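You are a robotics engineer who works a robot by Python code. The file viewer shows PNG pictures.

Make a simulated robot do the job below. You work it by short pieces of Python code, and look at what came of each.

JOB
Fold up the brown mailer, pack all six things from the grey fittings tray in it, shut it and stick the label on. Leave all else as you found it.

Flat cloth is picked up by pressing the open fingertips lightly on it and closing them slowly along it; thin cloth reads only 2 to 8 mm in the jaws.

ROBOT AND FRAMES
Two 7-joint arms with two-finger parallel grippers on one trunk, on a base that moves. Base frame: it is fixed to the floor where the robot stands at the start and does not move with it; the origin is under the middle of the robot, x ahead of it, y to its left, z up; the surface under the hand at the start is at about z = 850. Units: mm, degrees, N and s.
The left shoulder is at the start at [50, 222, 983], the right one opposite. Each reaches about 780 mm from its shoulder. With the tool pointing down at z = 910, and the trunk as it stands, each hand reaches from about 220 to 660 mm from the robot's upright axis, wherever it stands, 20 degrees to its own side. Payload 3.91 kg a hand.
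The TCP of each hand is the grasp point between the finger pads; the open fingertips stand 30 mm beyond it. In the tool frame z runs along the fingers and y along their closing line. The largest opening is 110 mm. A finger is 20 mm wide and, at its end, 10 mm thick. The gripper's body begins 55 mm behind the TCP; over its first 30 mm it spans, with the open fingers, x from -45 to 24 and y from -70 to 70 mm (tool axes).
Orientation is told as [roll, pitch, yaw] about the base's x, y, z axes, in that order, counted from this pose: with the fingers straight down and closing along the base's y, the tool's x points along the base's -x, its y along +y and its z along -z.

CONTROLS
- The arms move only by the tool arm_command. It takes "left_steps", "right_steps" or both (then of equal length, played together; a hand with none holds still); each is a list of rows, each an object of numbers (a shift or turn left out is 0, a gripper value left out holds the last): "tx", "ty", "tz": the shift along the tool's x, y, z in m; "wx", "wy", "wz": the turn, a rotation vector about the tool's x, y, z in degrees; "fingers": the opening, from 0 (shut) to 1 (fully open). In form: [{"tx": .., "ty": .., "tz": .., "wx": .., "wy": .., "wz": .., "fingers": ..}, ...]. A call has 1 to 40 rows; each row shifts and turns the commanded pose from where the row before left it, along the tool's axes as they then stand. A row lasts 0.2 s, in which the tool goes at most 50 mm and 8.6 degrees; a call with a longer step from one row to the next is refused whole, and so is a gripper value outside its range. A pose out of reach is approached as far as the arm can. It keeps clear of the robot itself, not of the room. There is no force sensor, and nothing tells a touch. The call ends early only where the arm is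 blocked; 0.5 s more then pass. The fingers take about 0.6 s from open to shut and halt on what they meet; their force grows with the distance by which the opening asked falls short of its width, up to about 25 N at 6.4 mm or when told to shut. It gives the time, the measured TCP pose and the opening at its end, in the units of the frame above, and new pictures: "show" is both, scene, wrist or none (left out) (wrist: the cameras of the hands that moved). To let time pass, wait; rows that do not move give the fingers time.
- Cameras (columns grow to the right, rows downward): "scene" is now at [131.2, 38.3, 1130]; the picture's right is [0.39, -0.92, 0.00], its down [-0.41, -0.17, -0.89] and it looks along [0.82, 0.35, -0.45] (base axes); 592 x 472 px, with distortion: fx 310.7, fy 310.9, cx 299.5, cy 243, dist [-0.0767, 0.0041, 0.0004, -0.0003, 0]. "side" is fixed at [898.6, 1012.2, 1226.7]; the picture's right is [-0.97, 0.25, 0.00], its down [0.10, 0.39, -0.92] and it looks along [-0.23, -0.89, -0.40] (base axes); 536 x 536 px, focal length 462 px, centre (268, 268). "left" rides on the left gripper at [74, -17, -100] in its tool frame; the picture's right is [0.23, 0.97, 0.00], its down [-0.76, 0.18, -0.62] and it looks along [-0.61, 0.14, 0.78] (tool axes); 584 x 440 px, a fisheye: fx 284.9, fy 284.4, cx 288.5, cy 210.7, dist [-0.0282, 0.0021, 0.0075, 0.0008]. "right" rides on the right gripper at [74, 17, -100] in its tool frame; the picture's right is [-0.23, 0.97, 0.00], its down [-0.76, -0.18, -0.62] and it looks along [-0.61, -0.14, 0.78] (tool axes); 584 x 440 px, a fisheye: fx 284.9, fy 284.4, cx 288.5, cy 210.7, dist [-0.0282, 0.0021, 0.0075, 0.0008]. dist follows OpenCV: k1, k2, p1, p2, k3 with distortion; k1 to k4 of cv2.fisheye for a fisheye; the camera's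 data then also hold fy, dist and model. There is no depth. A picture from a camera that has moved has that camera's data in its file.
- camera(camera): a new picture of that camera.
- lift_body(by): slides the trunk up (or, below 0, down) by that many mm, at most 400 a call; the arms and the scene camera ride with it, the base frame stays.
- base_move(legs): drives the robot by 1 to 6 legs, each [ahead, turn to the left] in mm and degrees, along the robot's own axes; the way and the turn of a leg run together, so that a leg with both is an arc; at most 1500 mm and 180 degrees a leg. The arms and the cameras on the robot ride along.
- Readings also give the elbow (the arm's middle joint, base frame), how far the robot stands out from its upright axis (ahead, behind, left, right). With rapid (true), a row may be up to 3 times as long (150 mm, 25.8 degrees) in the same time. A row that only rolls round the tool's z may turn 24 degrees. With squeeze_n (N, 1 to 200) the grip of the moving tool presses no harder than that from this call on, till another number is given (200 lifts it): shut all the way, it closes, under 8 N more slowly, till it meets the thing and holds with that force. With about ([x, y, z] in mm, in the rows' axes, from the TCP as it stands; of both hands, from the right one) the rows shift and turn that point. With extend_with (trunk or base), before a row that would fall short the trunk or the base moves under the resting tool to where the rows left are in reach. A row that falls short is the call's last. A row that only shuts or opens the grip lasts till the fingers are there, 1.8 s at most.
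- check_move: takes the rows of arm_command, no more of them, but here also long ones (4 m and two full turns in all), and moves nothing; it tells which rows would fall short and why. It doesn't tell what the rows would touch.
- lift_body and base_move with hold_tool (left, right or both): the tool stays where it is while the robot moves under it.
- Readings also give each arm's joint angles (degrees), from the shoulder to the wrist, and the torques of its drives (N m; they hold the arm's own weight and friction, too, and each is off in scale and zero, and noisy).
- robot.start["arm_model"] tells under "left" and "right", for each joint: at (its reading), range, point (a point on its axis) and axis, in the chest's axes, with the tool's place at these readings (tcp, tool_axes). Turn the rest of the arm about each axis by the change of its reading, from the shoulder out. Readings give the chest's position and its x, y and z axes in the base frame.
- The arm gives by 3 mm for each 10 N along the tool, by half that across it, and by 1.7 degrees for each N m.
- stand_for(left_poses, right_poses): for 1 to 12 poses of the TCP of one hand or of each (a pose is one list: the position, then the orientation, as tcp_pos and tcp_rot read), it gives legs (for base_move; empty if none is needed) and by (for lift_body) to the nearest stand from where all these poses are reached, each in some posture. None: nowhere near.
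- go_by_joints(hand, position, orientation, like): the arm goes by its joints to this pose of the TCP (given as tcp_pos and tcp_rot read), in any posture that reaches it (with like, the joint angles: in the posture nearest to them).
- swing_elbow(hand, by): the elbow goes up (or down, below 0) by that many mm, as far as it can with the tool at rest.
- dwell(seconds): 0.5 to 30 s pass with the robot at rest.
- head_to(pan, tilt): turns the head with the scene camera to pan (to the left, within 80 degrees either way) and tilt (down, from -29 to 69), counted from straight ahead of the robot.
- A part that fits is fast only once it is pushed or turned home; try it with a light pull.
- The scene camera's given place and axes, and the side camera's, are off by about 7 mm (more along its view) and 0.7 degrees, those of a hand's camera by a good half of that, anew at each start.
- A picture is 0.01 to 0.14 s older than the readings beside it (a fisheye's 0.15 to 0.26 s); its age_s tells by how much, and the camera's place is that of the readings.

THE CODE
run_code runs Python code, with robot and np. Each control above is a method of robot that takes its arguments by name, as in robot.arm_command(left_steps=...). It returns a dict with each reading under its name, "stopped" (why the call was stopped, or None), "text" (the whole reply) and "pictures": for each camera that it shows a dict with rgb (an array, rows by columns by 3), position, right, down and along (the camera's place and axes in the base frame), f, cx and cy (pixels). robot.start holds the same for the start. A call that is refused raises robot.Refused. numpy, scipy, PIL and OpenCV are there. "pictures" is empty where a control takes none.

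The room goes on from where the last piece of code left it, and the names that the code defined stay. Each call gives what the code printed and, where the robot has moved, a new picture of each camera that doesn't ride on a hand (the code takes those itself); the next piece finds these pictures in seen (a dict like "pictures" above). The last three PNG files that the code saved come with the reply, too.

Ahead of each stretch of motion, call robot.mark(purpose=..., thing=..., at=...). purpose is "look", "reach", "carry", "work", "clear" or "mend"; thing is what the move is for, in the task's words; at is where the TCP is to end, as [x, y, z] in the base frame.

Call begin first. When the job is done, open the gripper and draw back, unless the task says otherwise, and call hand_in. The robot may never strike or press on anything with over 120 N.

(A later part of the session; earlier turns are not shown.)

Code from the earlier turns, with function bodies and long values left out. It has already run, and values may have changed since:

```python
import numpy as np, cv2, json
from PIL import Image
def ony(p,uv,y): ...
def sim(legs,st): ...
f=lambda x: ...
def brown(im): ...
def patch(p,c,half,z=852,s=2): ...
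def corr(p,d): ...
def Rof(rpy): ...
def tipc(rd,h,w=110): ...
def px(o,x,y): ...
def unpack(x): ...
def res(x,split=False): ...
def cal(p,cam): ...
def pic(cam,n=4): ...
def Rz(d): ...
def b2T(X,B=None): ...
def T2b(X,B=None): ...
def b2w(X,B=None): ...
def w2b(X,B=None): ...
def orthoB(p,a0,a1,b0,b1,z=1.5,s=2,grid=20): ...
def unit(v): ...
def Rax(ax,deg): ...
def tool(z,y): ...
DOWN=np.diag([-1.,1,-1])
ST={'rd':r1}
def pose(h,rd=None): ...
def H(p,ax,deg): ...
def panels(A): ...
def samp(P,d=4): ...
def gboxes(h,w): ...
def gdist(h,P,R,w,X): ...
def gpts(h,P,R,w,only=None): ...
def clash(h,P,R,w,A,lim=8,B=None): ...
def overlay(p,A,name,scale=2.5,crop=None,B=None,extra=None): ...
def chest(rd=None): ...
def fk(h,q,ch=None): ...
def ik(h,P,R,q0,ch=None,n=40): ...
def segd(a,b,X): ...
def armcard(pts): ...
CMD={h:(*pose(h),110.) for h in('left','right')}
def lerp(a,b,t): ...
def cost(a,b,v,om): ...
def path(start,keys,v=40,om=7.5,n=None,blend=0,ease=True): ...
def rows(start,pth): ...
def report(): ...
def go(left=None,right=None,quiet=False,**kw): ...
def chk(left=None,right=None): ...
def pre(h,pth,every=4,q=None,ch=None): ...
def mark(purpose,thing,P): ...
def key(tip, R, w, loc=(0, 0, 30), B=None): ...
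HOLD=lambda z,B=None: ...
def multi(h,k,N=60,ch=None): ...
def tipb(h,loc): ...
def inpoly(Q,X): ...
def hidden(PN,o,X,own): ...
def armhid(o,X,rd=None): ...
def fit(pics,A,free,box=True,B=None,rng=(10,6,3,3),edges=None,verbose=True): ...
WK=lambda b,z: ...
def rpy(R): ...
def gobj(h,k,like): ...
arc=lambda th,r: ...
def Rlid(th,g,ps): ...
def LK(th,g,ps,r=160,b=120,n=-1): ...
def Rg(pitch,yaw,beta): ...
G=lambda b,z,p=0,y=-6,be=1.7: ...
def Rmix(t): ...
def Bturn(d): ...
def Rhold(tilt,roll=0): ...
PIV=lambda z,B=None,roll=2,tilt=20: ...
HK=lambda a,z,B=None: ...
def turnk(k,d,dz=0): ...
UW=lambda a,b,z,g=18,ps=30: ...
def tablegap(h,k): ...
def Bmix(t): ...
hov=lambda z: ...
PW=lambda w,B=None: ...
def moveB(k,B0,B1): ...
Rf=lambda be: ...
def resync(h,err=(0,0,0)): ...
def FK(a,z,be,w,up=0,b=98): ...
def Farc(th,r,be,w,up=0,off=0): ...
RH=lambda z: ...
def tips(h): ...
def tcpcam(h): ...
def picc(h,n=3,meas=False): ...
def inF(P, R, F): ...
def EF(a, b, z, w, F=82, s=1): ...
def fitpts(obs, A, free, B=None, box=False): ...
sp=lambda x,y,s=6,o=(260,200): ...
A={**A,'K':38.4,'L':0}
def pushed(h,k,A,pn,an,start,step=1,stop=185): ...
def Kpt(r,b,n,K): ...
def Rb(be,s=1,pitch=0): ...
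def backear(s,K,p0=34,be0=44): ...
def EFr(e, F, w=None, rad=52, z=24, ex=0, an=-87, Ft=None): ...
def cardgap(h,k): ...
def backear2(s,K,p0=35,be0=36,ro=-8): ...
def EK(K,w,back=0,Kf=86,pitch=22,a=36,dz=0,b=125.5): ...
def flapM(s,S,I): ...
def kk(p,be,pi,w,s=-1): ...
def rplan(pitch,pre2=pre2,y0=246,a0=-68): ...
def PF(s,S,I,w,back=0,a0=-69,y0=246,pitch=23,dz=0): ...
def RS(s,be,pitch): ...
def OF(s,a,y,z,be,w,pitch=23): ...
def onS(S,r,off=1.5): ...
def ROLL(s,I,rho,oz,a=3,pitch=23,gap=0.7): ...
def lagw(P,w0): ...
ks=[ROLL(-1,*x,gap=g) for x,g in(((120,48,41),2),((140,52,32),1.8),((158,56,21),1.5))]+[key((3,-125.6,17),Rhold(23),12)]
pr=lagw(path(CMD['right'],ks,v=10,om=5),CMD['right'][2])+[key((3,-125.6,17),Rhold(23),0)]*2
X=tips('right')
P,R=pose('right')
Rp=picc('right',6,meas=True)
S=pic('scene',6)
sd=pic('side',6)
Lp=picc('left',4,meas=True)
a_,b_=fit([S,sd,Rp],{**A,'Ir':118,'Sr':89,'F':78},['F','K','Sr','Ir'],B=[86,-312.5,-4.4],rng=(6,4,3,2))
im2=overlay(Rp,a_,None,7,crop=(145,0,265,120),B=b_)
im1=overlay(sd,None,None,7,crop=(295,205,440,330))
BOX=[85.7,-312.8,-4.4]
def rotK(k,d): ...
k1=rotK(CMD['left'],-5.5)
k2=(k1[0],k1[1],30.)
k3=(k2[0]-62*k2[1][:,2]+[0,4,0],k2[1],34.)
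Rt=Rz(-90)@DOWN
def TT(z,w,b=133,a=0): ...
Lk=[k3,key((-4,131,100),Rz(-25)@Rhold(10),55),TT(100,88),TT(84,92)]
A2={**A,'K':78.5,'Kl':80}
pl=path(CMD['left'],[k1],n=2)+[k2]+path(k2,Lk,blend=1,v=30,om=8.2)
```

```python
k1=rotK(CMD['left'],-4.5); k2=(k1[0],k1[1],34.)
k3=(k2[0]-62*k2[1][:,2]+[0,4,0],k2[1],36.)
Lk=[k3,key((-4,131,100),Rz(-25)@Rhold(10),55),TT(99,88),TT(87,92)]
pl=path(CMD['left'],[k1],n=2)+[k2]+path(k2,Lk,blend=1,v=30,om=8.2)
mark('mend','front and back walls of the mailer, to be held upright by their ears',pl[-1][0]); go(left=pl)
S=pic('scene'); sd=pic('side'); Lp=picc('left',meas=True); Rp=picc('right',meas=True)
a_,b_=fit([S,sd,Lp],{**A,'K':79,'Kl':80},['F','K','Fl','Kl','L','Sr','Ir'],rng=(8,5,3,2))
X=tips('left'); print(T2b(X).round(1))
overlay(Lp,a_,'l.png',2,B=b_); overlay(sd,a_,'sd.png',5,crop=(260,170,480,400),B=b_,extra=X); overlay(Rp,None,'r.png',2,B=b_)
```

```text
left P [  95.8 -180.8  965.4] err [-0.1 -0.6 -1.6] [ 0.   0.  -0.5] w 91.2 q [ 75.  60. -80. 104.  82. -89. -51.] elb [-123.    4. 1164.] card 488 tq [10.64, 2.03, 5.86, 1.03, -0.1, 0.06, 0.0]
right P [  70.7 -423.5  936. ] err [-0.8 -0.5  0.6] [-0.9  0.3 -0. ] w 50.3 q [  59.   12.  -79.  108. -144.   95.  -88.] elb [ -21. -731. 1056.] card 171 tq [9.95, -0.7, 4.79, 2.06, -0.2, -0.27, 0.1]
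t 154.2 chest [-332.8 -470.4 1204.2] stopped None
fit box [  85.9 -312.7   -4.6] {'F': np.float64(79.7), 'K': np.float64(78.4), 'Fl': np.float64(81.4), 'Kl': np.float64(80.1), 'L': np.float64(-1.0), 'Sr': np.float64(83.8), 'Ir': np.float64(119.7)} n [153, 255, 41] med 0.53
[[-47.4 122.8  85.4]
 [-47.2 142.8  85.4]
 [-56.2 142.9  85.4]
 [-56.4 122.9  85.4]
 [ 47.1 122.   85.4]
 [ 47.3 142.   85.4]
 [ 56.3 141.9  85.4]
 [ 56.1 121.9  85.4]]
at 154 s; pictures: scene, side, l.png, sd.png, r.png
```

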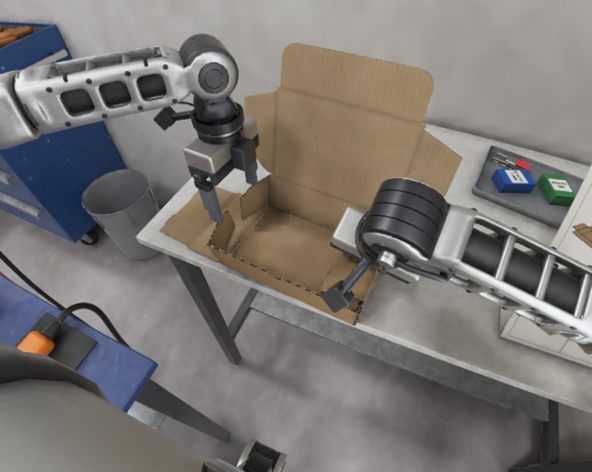

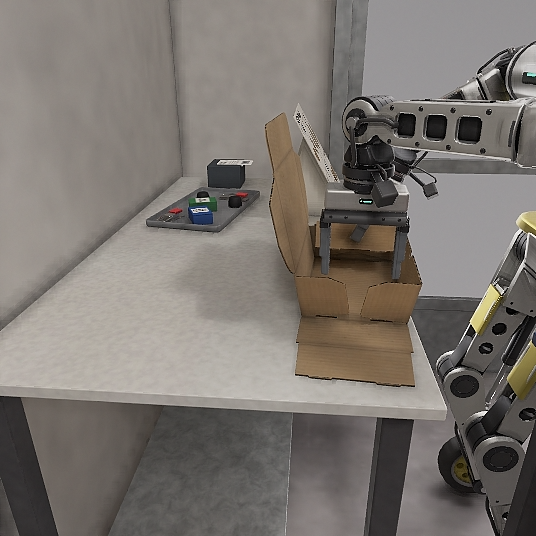

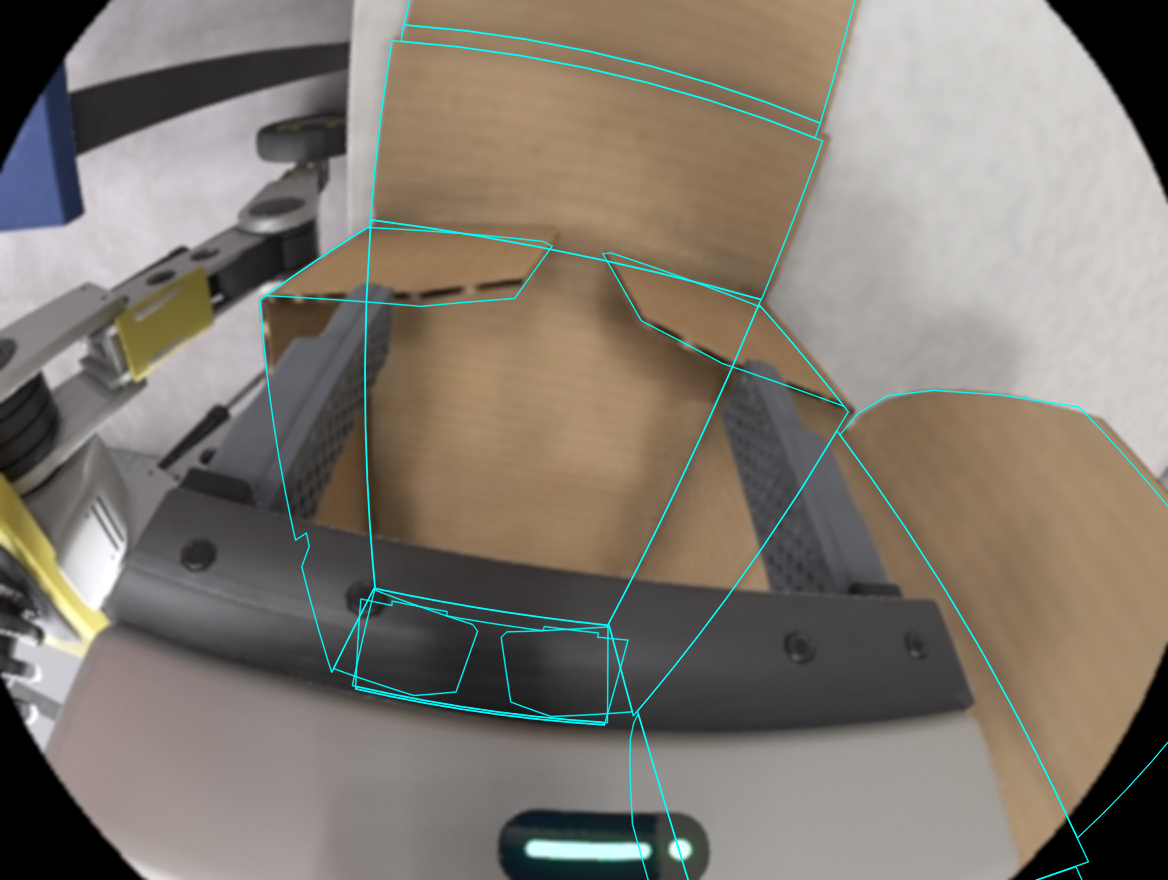

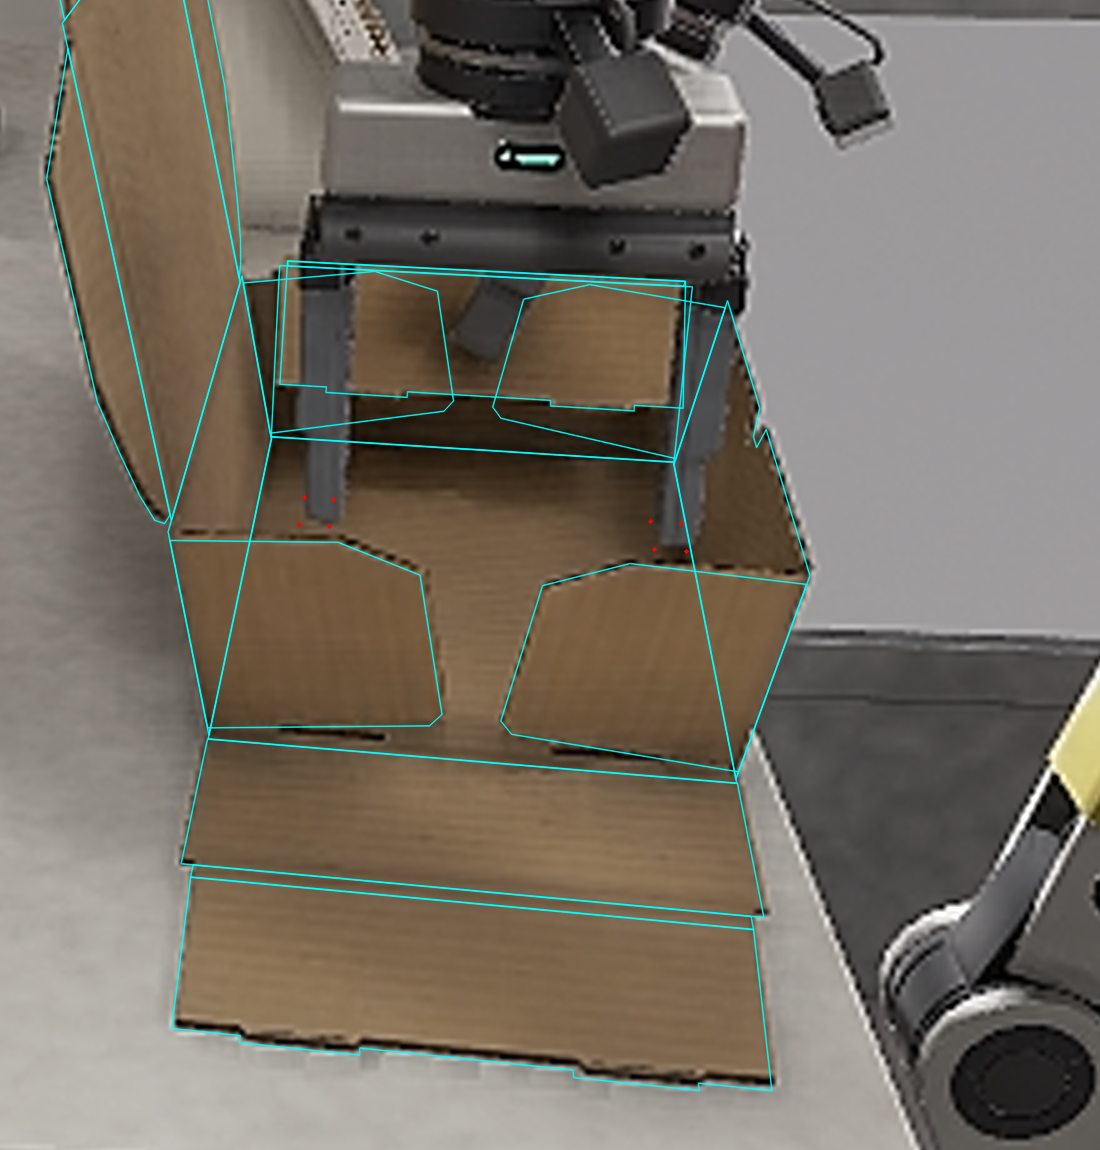

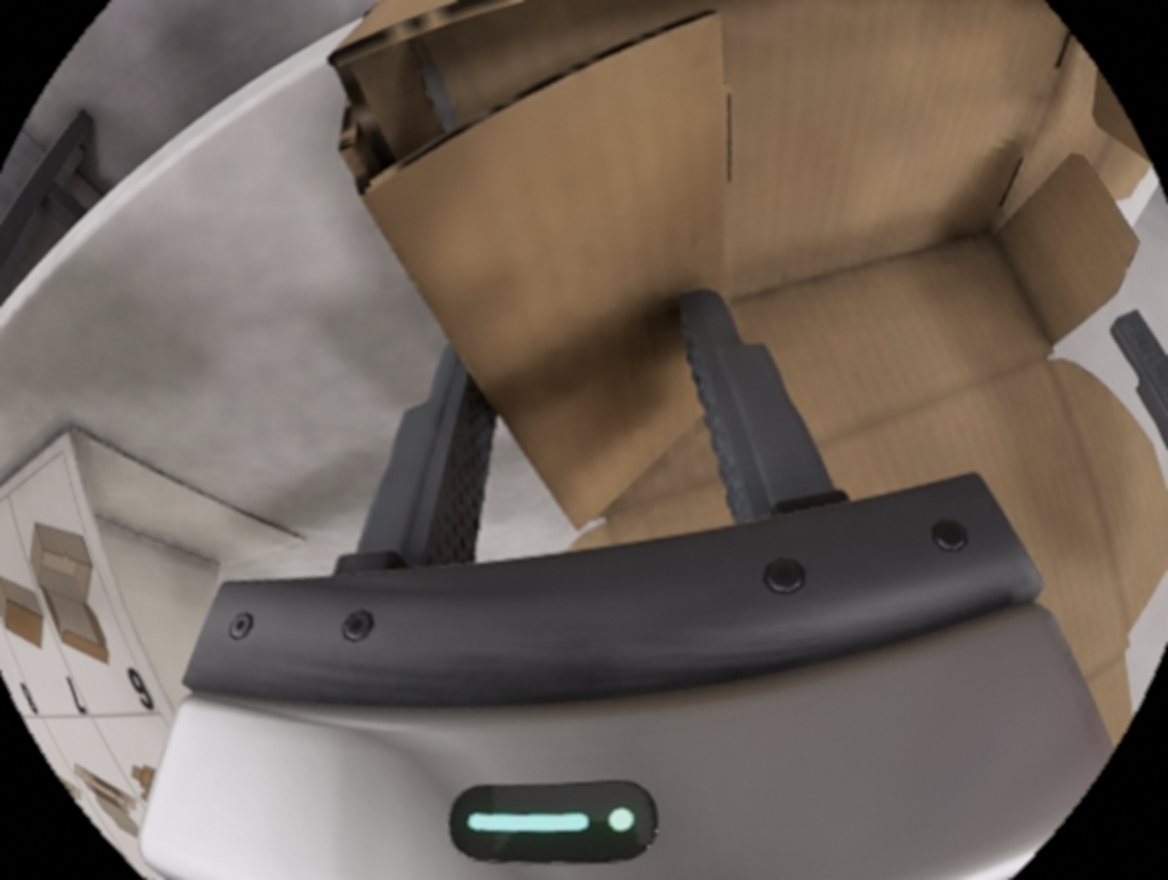

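```python
BOX=[85.9,-312.7,-4.55]; A.update(a_)
pl=[TT(80.5,92),TT(78,82),TT(75.5,72),TT(73.3,62),TT(71.3,54),TT(71.3,54)]
r=CMD['right']; pr=[(r[0]+[0,0,1.5],r[1],54.)]*len(pl)
mark('work','front and back walls of the mailer, pressed upright by their ears',pl[-1][0]); go(left=pl,right=pr)
S=pic('scene'); sd=pic('side'); Lp=picc('left',meas=True); Rp=picc('right',meas=True)
a_,b_=fit([S,sd,Lp],{**A,'K':87,'F':87},['F','K','Fl','Kl','L','Sr','Ir'],rng=(8,5,3,2))
X=tips('left'); print(T2b(X).round(1))
overlay(Lp,a_,'l.png',2,B=b_); overlay(sd,a_,'sd.png',5,crop=(260,170,480,400),B=b_,extra=X); overlay(Rp,None,'r.png',2,B=b_)
```

```text
left P [  96.9 -180.5  953.7] err [ 0.5 -0.4  2.4] [-0.  -0.2 -0.3] w 53.6 q [ 76.  59. -83. 104.  82. -86. -52.] elb [-124.   -0. 1164.] card 489 tq [7.37, 1.4, 3.36, 0.38, -0.12, 0.25, -0.01]
right P [  70.7 -421.   936.4] err [-0.8  1.9 -0.5] [-0.7  0.3  0.1] w 54.3 q [  59.   12.  -79.  108. -144.   95.  -88.] elb [ -21. -731. 1056.] card 171 tq [9.77, -0.67, 4.96, 2.75, 0.0, -0.21, 0.03]
t 155.5 chest [-332.8 -468.3 1204.9] stopped None
fit box [  86.6 -313.6   -4.2] {'F': np.float64(82.7), 'K': np.float64(77.3), 'Fl': np.float64(80.9), 'Kl': np.float64(79.4), 'L': np.float64(9.2), 'Sr': np.float64(84.4), 'Ir': np.float64(116.6)} n [94, 184, 41] med 0.51
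[[-27.9 122.8  73.6]
 [-27.8 142.8  73.6]
 [-36.8 142.9  73.6]
 [-36.9 122.9  73.6]
 [ 29.  122.5  73.8]
 [ 29.1 142.5  73.8]
 [ 38.1 142.4  73.8]
 [ 38.  122.4  73.8]]
at 156 s; pictures: scene, side, l.png, sd.png, r.png
```

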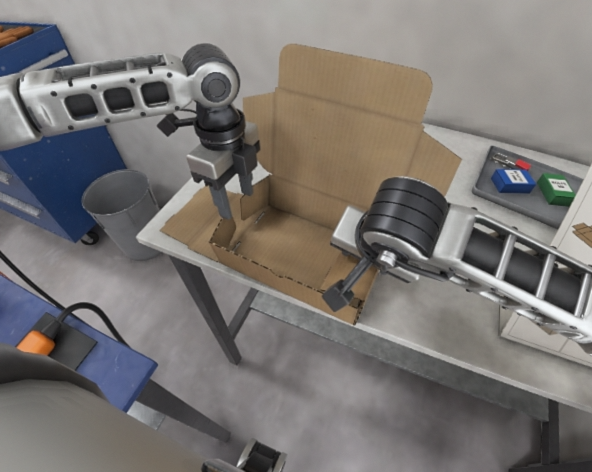

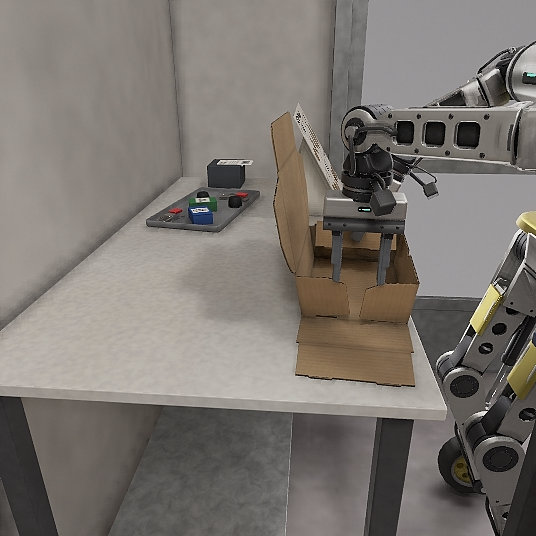

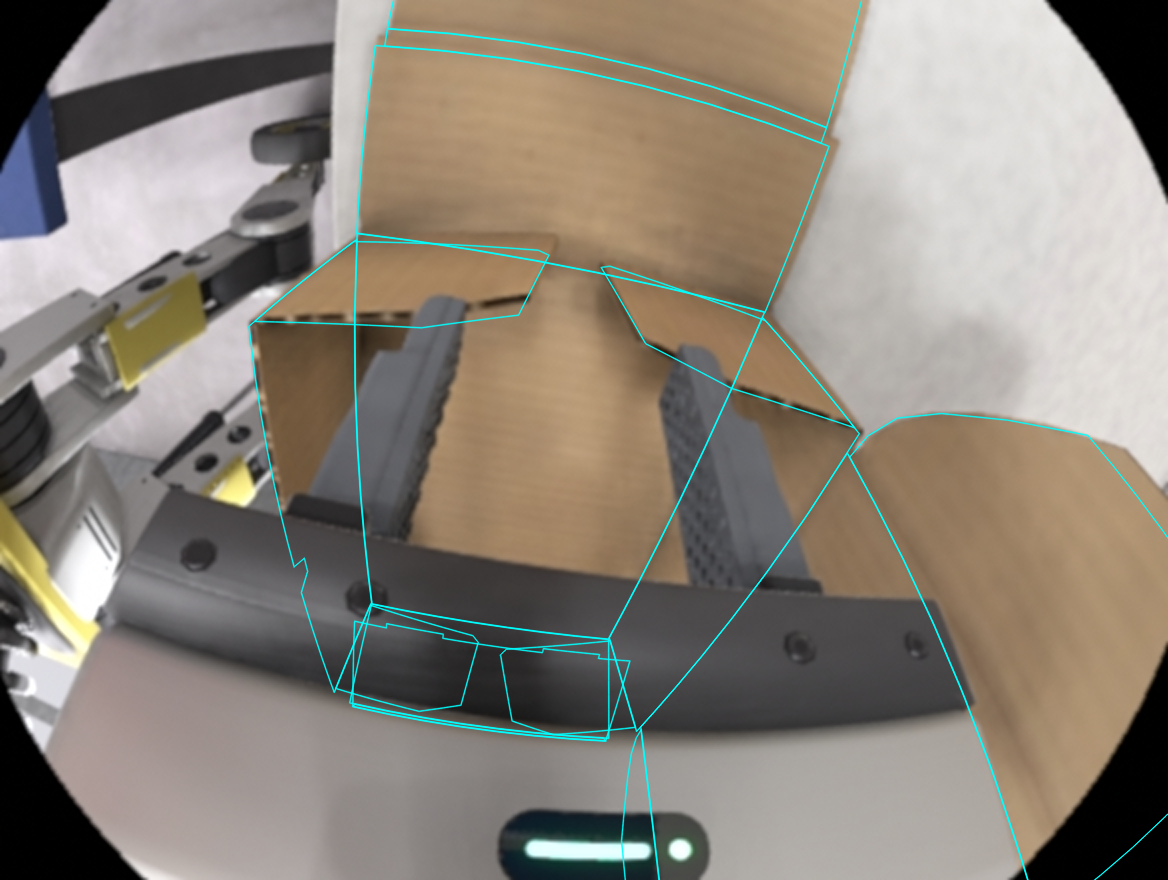

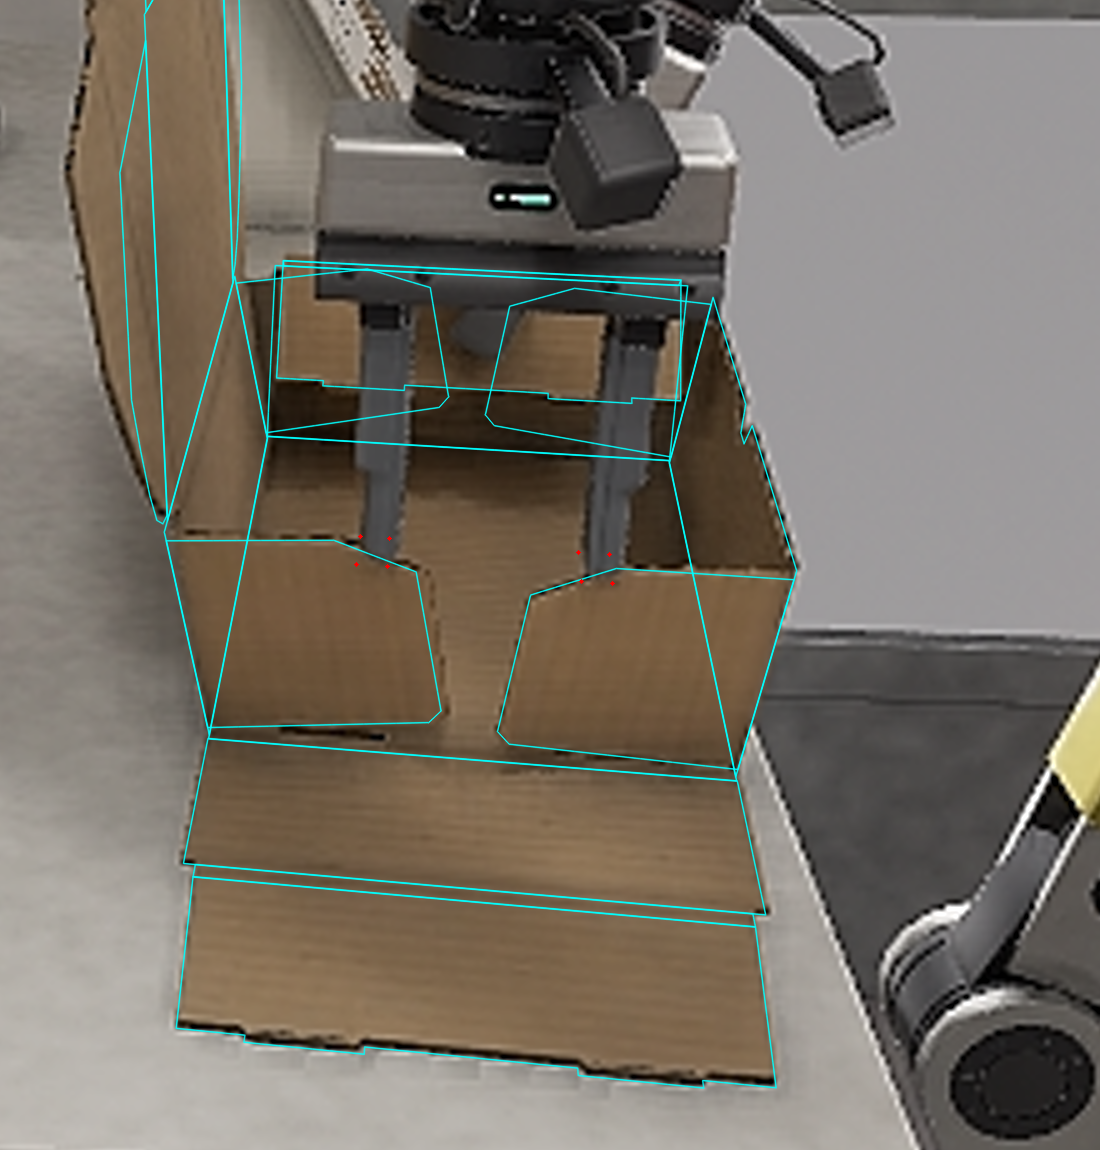

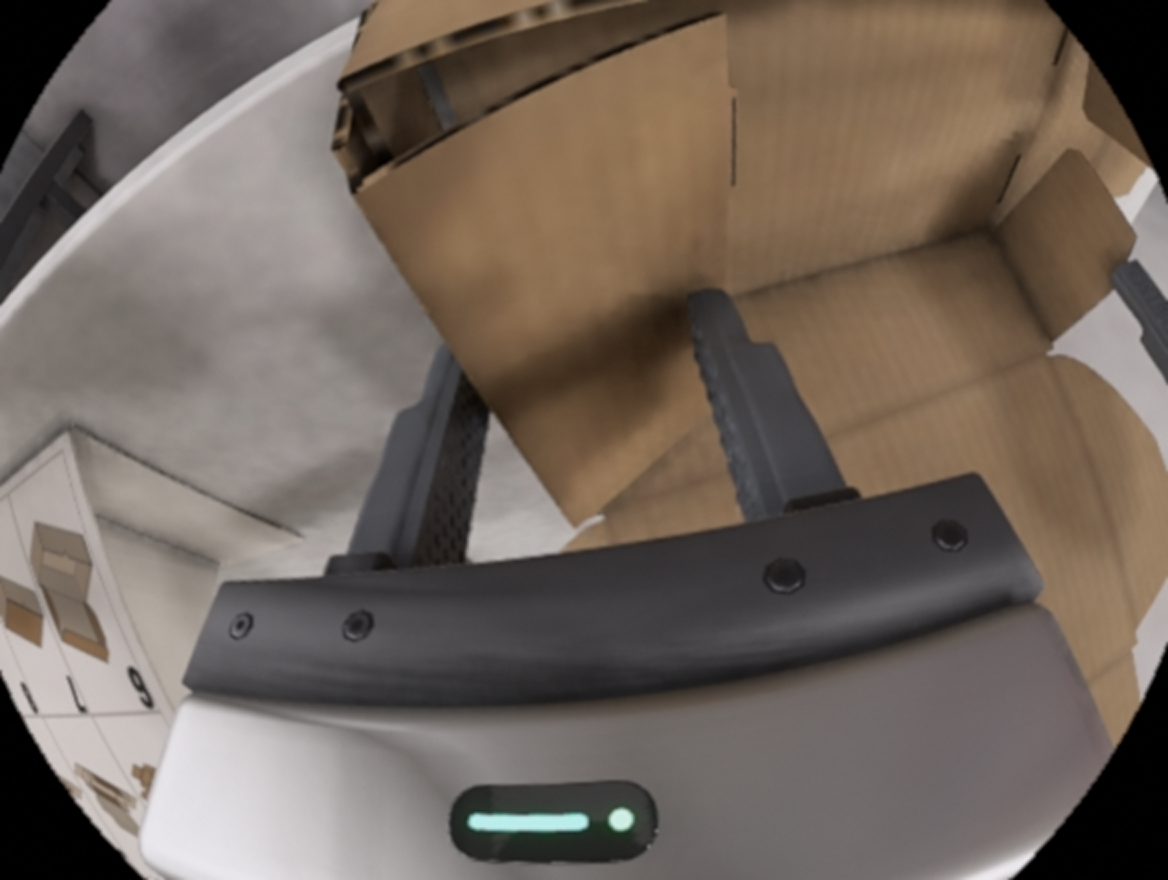

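```python
pl=[TT(z,w) for z,w in((70.7,50),(70.1,46),(69.5,42),(69,38),(68.8,34),(68.8,30))]
go(left=pl)
S=pic('scene'); sd=pic('side'); Lp=picc('left',meas=True); Rp=picc('right',meas=True)
A['L']=-0.7
a_,b_=fit([S,sd,Lp],{**A,'K':86,'F':87},['F','K','Fl','Kl','Sr','Ir'],rng=(8,5,3,2))
X=tips('left'); print(T2b(X).round(1))
overlay(Lp,a_,'l.png',2,B=b_); overlay(sd,a_,'sd.png',4,crop=(260,100,480,400),B=b_,extra=X); overlay(Rp,None,'r.png',2,B=b_)
```

```text
left P [  97.4 -181.5  948.3] err [ 0.9 -1.4 -0.5] [ 0.2 -0.3 -0.5] w 30.2 q [ 75.  59. -83. 104.  81. -86. -52.] elb [-125.    2. 1163.] card 486 tq [9.24, 2.39, 4.71, 0.84, 0.03, 0.13, -0.01]
right P [  70.6 -420.9  936.2] err [-0.9  2.1 -0.7] [-0.7  0.5  0.2] w 54.5 q [  59.   12.  -79.  108. -143.   95.  -88.] elb [ -21. -731. 1056.] card 170 tq [10.84, -0.88, 5.14, 2.5, -0.26, -0.25, 0.07]
t 157.3 chest [-332.3 -470.  1204.2] stopped None
fit box [  86.1 -313.5   -4.3] {'F': np.float64(87.9), 'K': np.float64(84.9), 'Fl': np.float64(80.8), 'Kl': np.float64(79.3), 'Sr': np.float64(141.9), 'Ir': np.float64(15.7)} n [138, 235, 39] med 0.46
[[-15.6 121.9  68.2]
 [-15.5 141.9  68.2]
 [-24.5 142.   68.2]
 [-24.6 122.   68.1]
 [ 17.9 121.7  68.4]
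 [ 18.  141.7  68.4]
 [ 27.  141.6  68.5]
 [ 26.9 121.6  68.4]]
at 157 s; pictures: scene, side, l.png, sd.png, r.png
```

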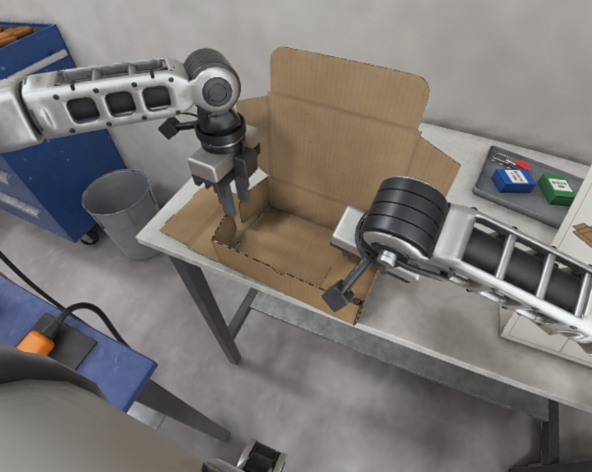

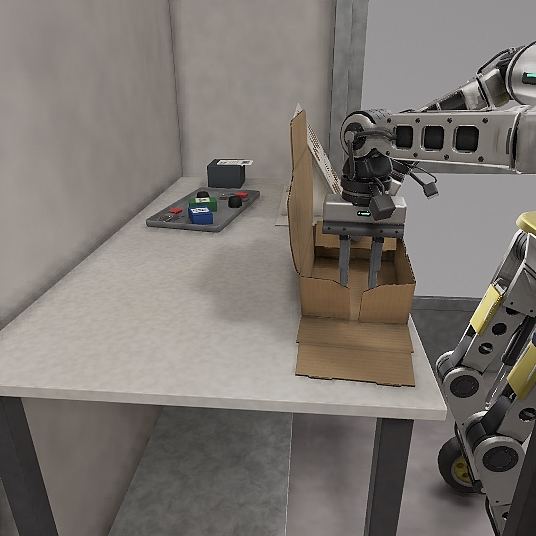

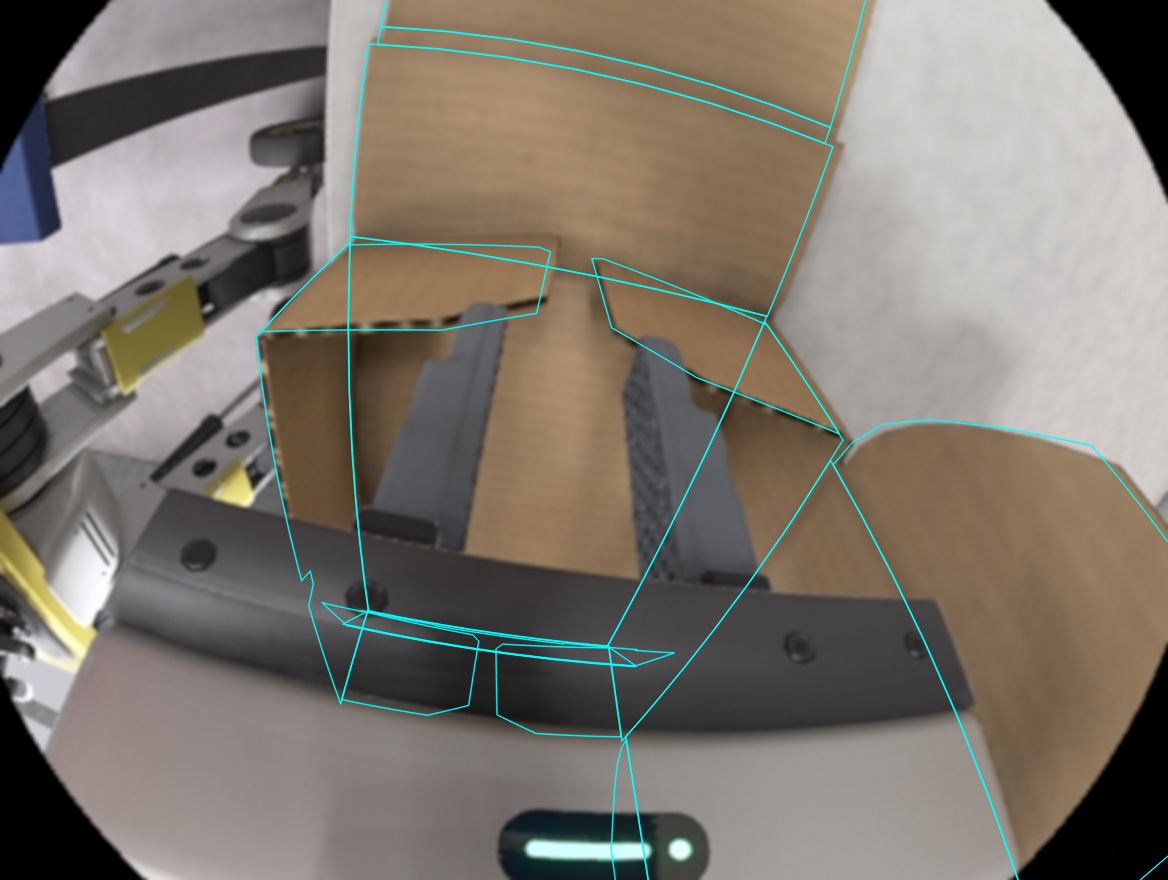

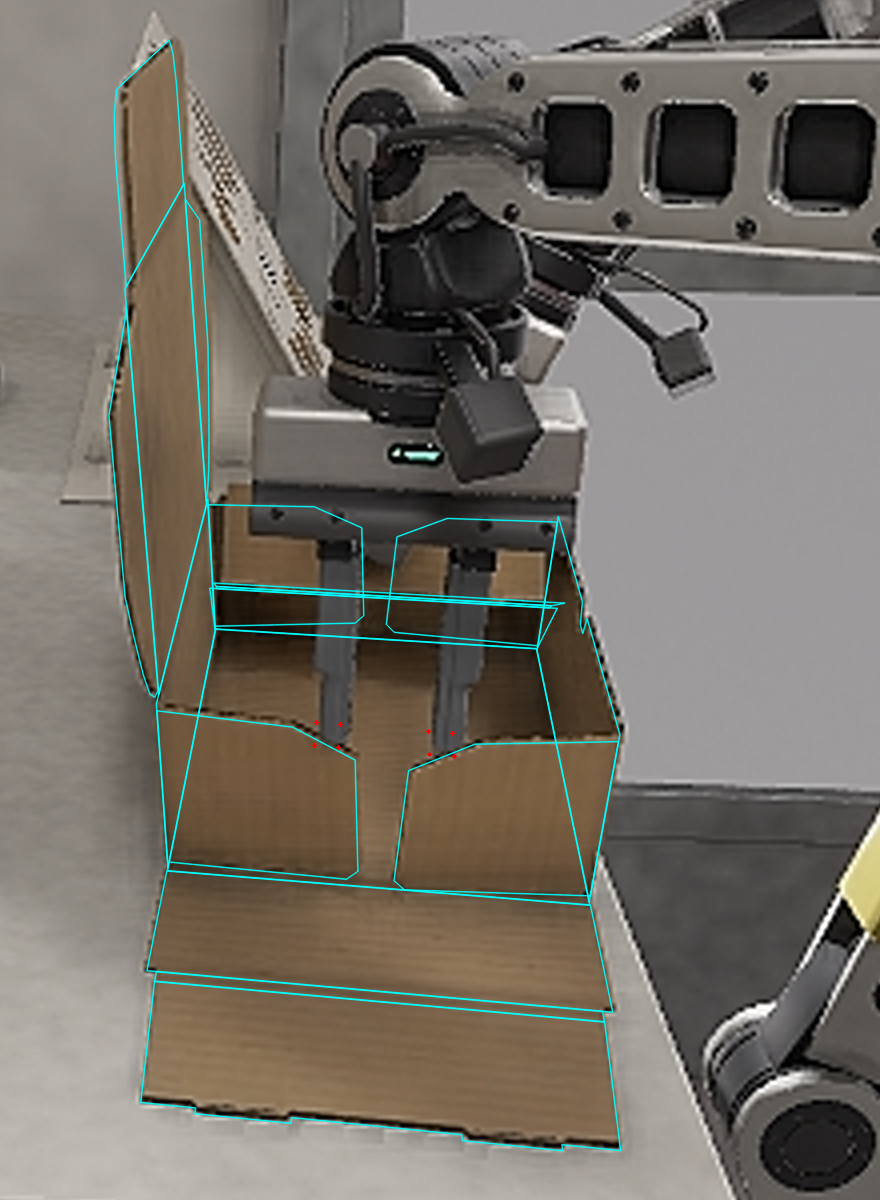

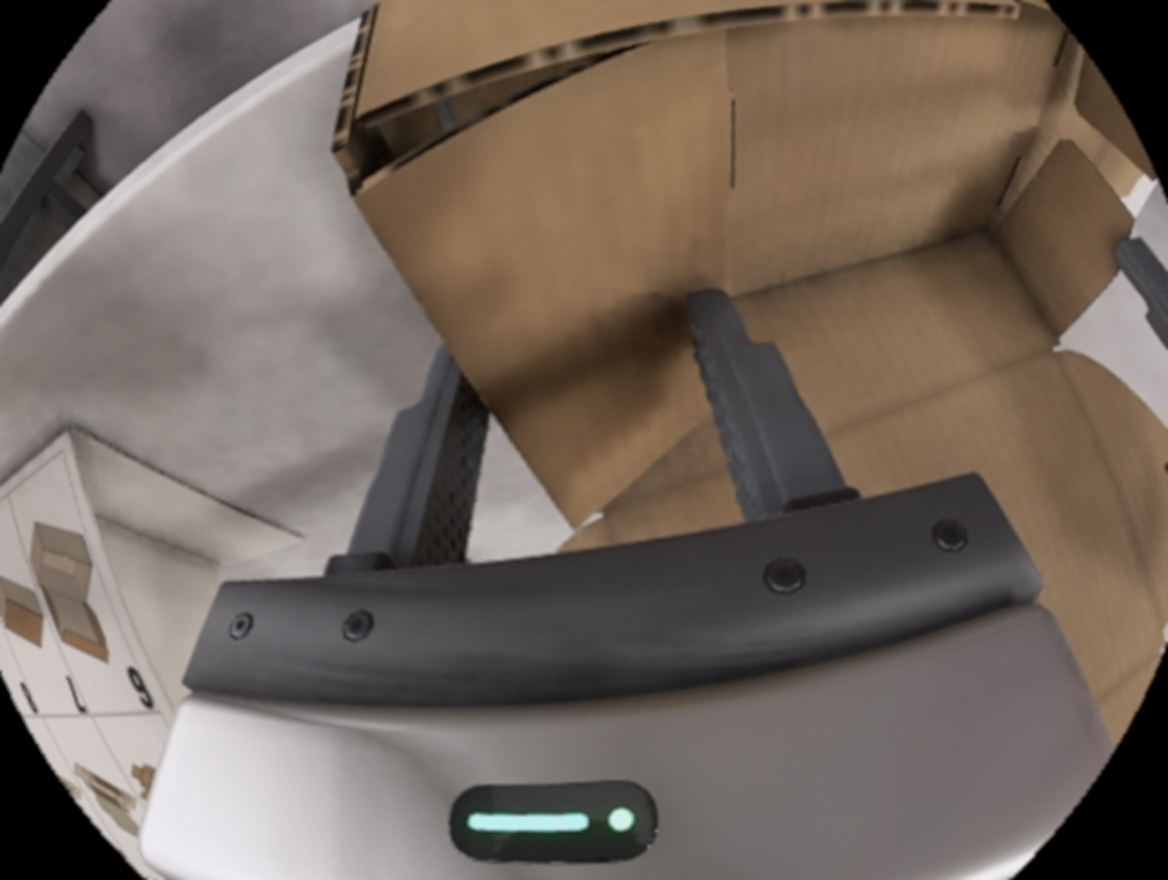

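```python
A.update(F=87.5,K=86,Sr=86,Ir=117); BOX=[86.1,-313.2,-4.4]
pl=[TT(68.3,26,a=-.5),TT(68.1,23,a=-.7)]
ks=[ROLL(-1,*x,gap=g) for x,g in(((128,50,43),2.5),((145,53,30),2.2))]
pr=[CMD['right']]*2+lagw(path(CMD['right'],ks,v=7,om=3),CMD['right'][2])
print([(T2b(k[0]).round(),round(k[2])) for k in pr])
mark('work','right inner wall of the mailer, rolled in',pr[-1][0]); go(left=pl,right=pr)
S=pic('scene'); sd=pic('side'); Rp=picc('right',meas=True)
a_,b_=fit([S,sd],{**A,'Ir':145,'Sr':88},['F','K'],rng=(5,3,2))
print(T2b(tips('right')).round(1))
overlay(S,a_,'s.png',3,crop=(150,120,550,420),B=b_); overlay(sd,None,'sd.png',5,crop=(260,170,480,400)); overlay(Rp,None,'r.png',2,B=b_)
```

```text
[(array([  -6., -111.,   87.]), 54), (array([  -6., -111.,   87.]), 54), (array([  -7., -110.,   84.]), 54), (array([  -8., -110.,   78.]), 52), (array([  -9., -111.,   72.]), 48), (array([  -9., -113.,   66.]), 44), (array([  -9., -114.,   63.]), 40), (array([  -9., -114.,   63.]), 38)]
left P [  95.2 -181.7  947.4] err [-0.4 -1.2 -0.7] [ 0.   0.  -0.2] w 23.3 q [ 75.  59. -83. 104.  81. -86. -51.] elb [-127.    4. 1162.] card 486 tq [9.53, 2.91, 4.57, 0.93, 0.18, -0.12, -0.02]
right P [  68.8 -425.6  913.2] err [ 0.2  0.6 -0.1] [-0.7  0.2 -0.2] w 38.3 q [  60.   10.  -82.  104. -142.   95.  -87.] elb [ -20. -720. 1056.] card 168 tq [10.07, -0.2, 5.16, 2.42, -0.19, 0.02, 0.07]
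t 159.4 chest [-332.2 -470.4 1202.3] stopped None
fit box [  86.4 -313.2   -4.1] {'F': np.float64(85.5), 'K': np.float64(83.8)} n [147, 227] med 0.43
[[  12.2 -132.4   37.9]
 [  -6.2 -131.6   30.1]
 [  -6.3 -140.6   29.4]
 [  12.2 -141.3   37.1]
 [  12.4  -90.9   41.2]
 [  -6.   -90.2   33.4]
 [  -6.   -81.2   34.2]
 [  12.4  -81.9   41.9]]
at 159 s; pictures: scene, side, s.png, sd.png, r.png
```

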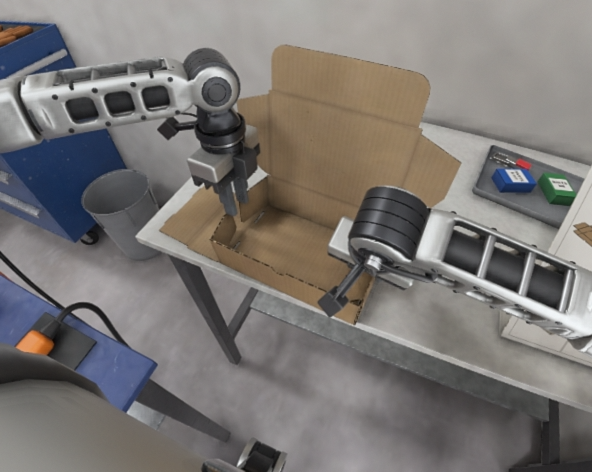

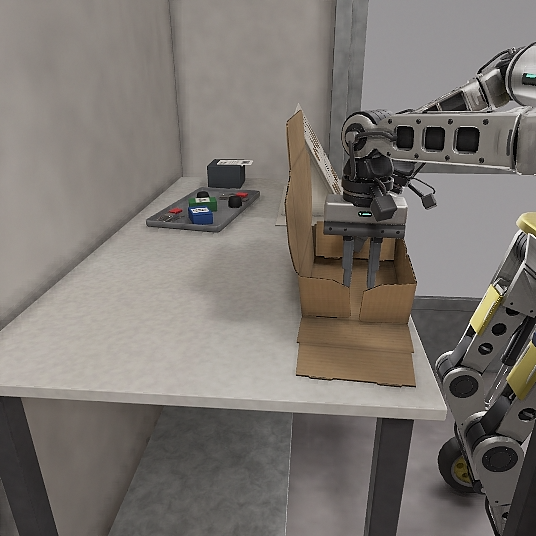

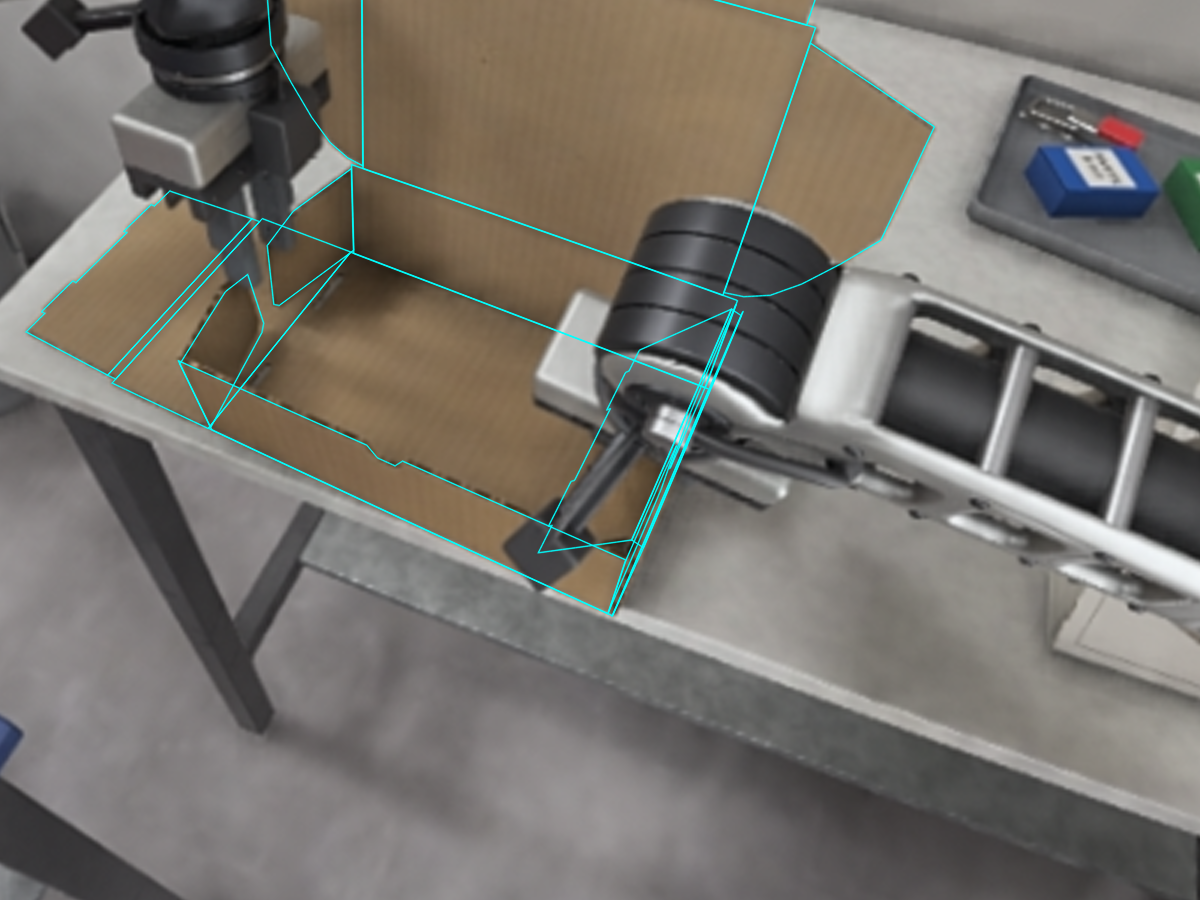

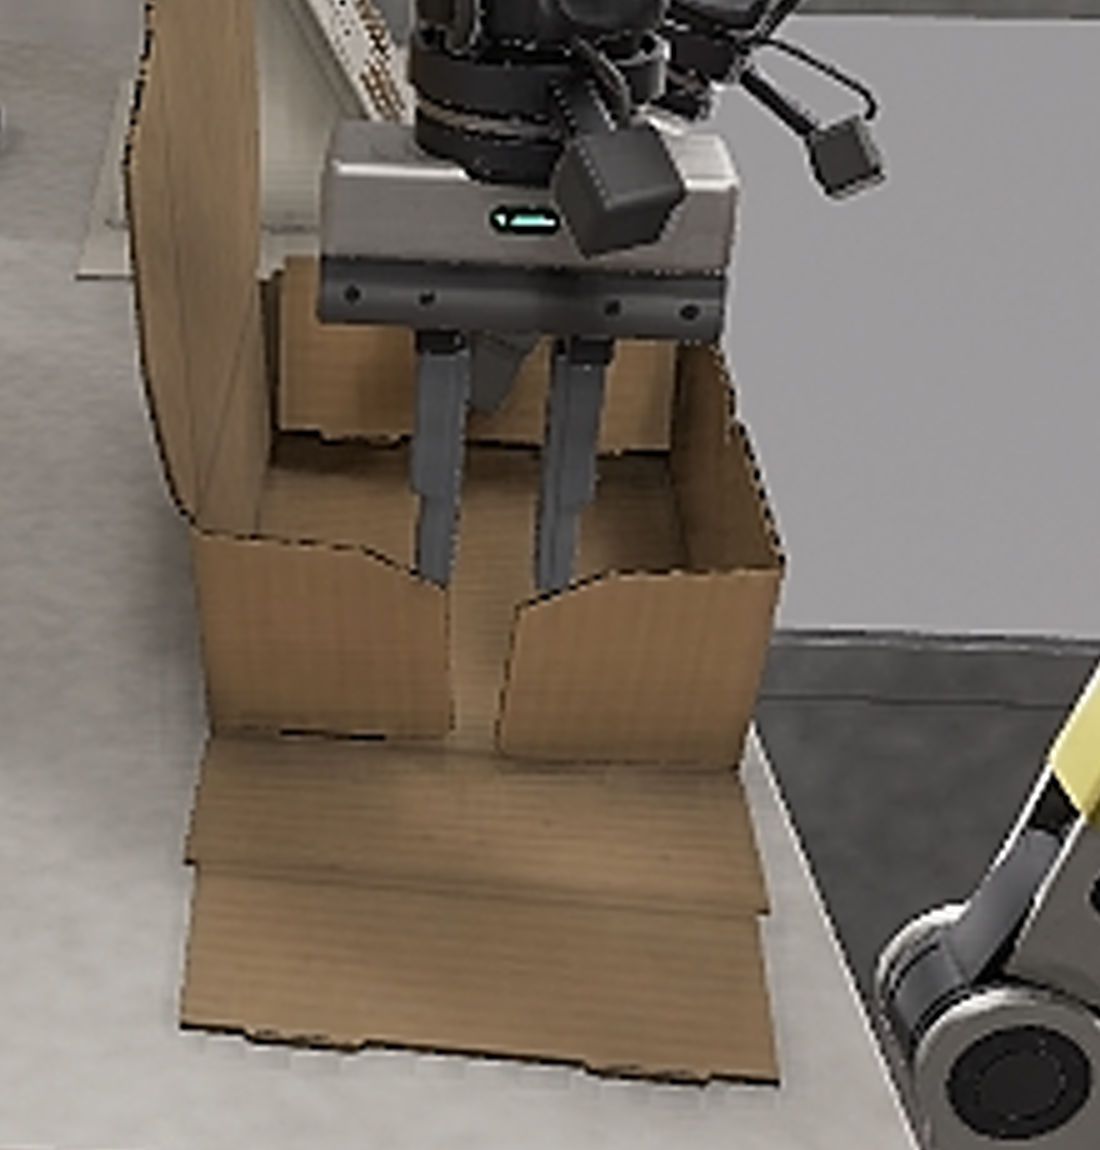

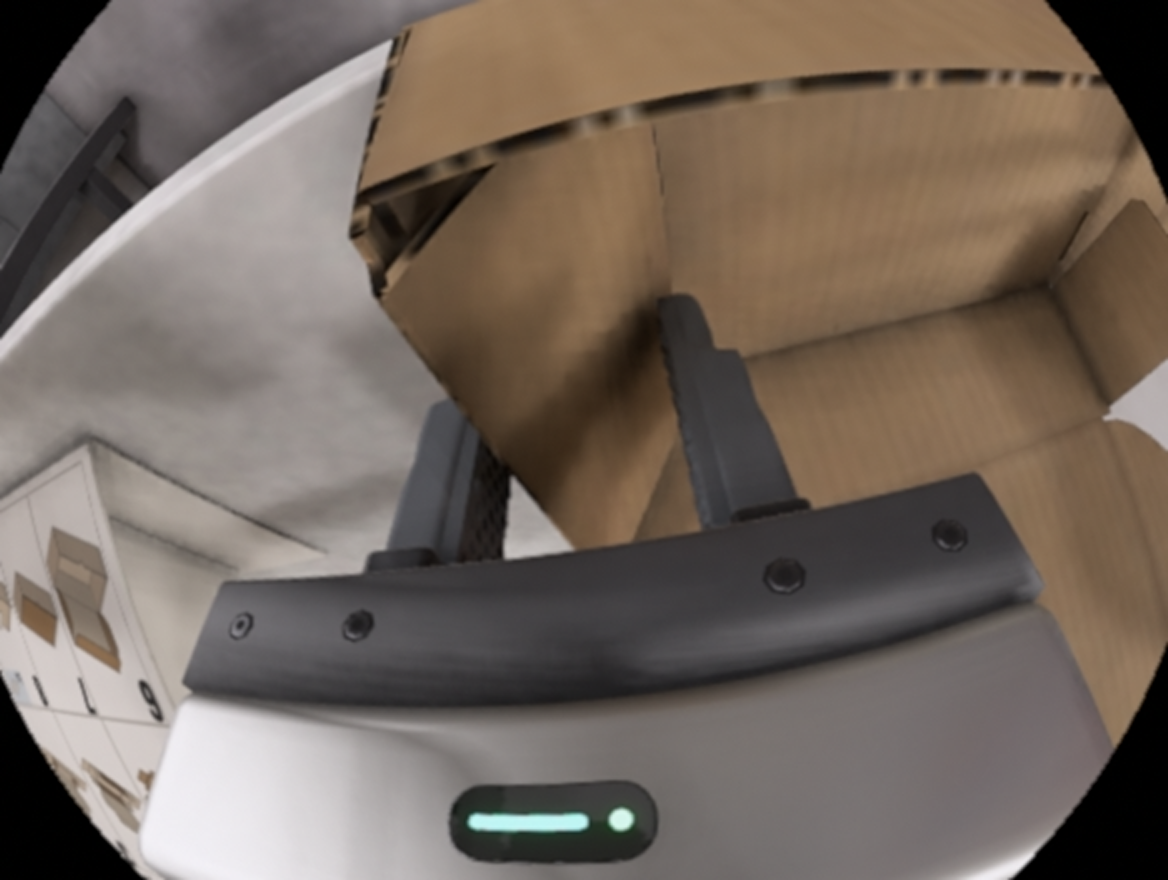

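```python
A.update(a_); BOX=[86.3,-313.2,-4.2]
pl=[TT(65.2,23,a=-.2)]*3+[TT(65.2,18,a=-.2)]
ks=[ROLL(-1,160,56,22,gap=1.8),key((3,-125.5,19),Rhold(23),13)]
pr=[CMD['right']]*4+lagw(path(CMD['right'],ks,v=6,om=3),CMD['right'][2])+[key((3,-125.5,19),Rhold(23),0)]*2
print([(T2b(k[0]).round(),round(k[2])) for k in pr])
go(left=pl,right=pr)
S=pic('scene'); sd=pic('side'); Rp=picc('right',meas=True)
a_,b_=fit([S,sd],{**A,'Ir':178,'Sr':90},['F','K'],rng=(5,3,2))
print(T2b(tips('right')).round(1))
overlay(S,a_,'s.png',3,crop=(150,120,550,420),B=b_); overlay(sd,None,'sd.png',5,crop=(260,170,480,400)); overlay(Rp,None,'r.png',2,B=b_)
```

```text
[(array([  -9., -114.,   63.]), 38), (array([  -9., -114.,   63.]), 38), (array([  -9., -114.,   63.]), 38), (array([  -9., -114.,   63.]), 38), (array([  -9., -115.,   61.]), 38), (array([  -9., -117.,   56.]), 35), (array([  -9., -120.,   52.]), 29), (array([  -9., -124.,   48.]), 23), (array([  -9., -126.,   47.]), 16), (array([  -9., -126.,   47.]), 13), (array([  -9., -126.,   47.]), 0), (array([  -9., -126.,   47.]), 0)]
left P [  96.  -182.1  945.3] err [ 0.2 -1.6  0.1] [-0.  -0.1 -0.4] w 17.6 q [ 74.  59. -83. 104.  81. -85. -51.] elb [-129.    3. 1164.] card 485 tq [8.74, 2.54, 4.52, 1.09, 0.3, -0.02, -0.01]
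right P [  68.8 -438.7  898.7] err [ 0.4 -1.   2.1] [-0.4  0.1  0. ] w 8.8 q [  61.   10.  -86.  102. -141.   96.  -87.] elb [ -17. -719. 1060.] card 168 tq [9.29, -0.25, 3.65, 0.74, 0.0, -0.47, 0.05]
t 162.3 chest [-332.9 -471.  1203.3] stopped None
fit box [  85.2 -313.9   -4.3] {'F': np.float64(87.6), 'K': np.float64(85.4)} n [142, 222] med 0.47
[[  12.6 -132.6   25. ]
 [  -5.8 -132.7   17.2]
 [  -5.8 -141.7   17.3]
 [  12.6 -141.6   25.1]
 [  12.6 -120.5   24.9]
 [  -5.8 -120.6   17.1]
 [  -5.8 -111.6   17.1]
 [  12.6 -111.5   24.9]]
at 163 s; pictures: scene, side, s.png, sd.png, r.png
```

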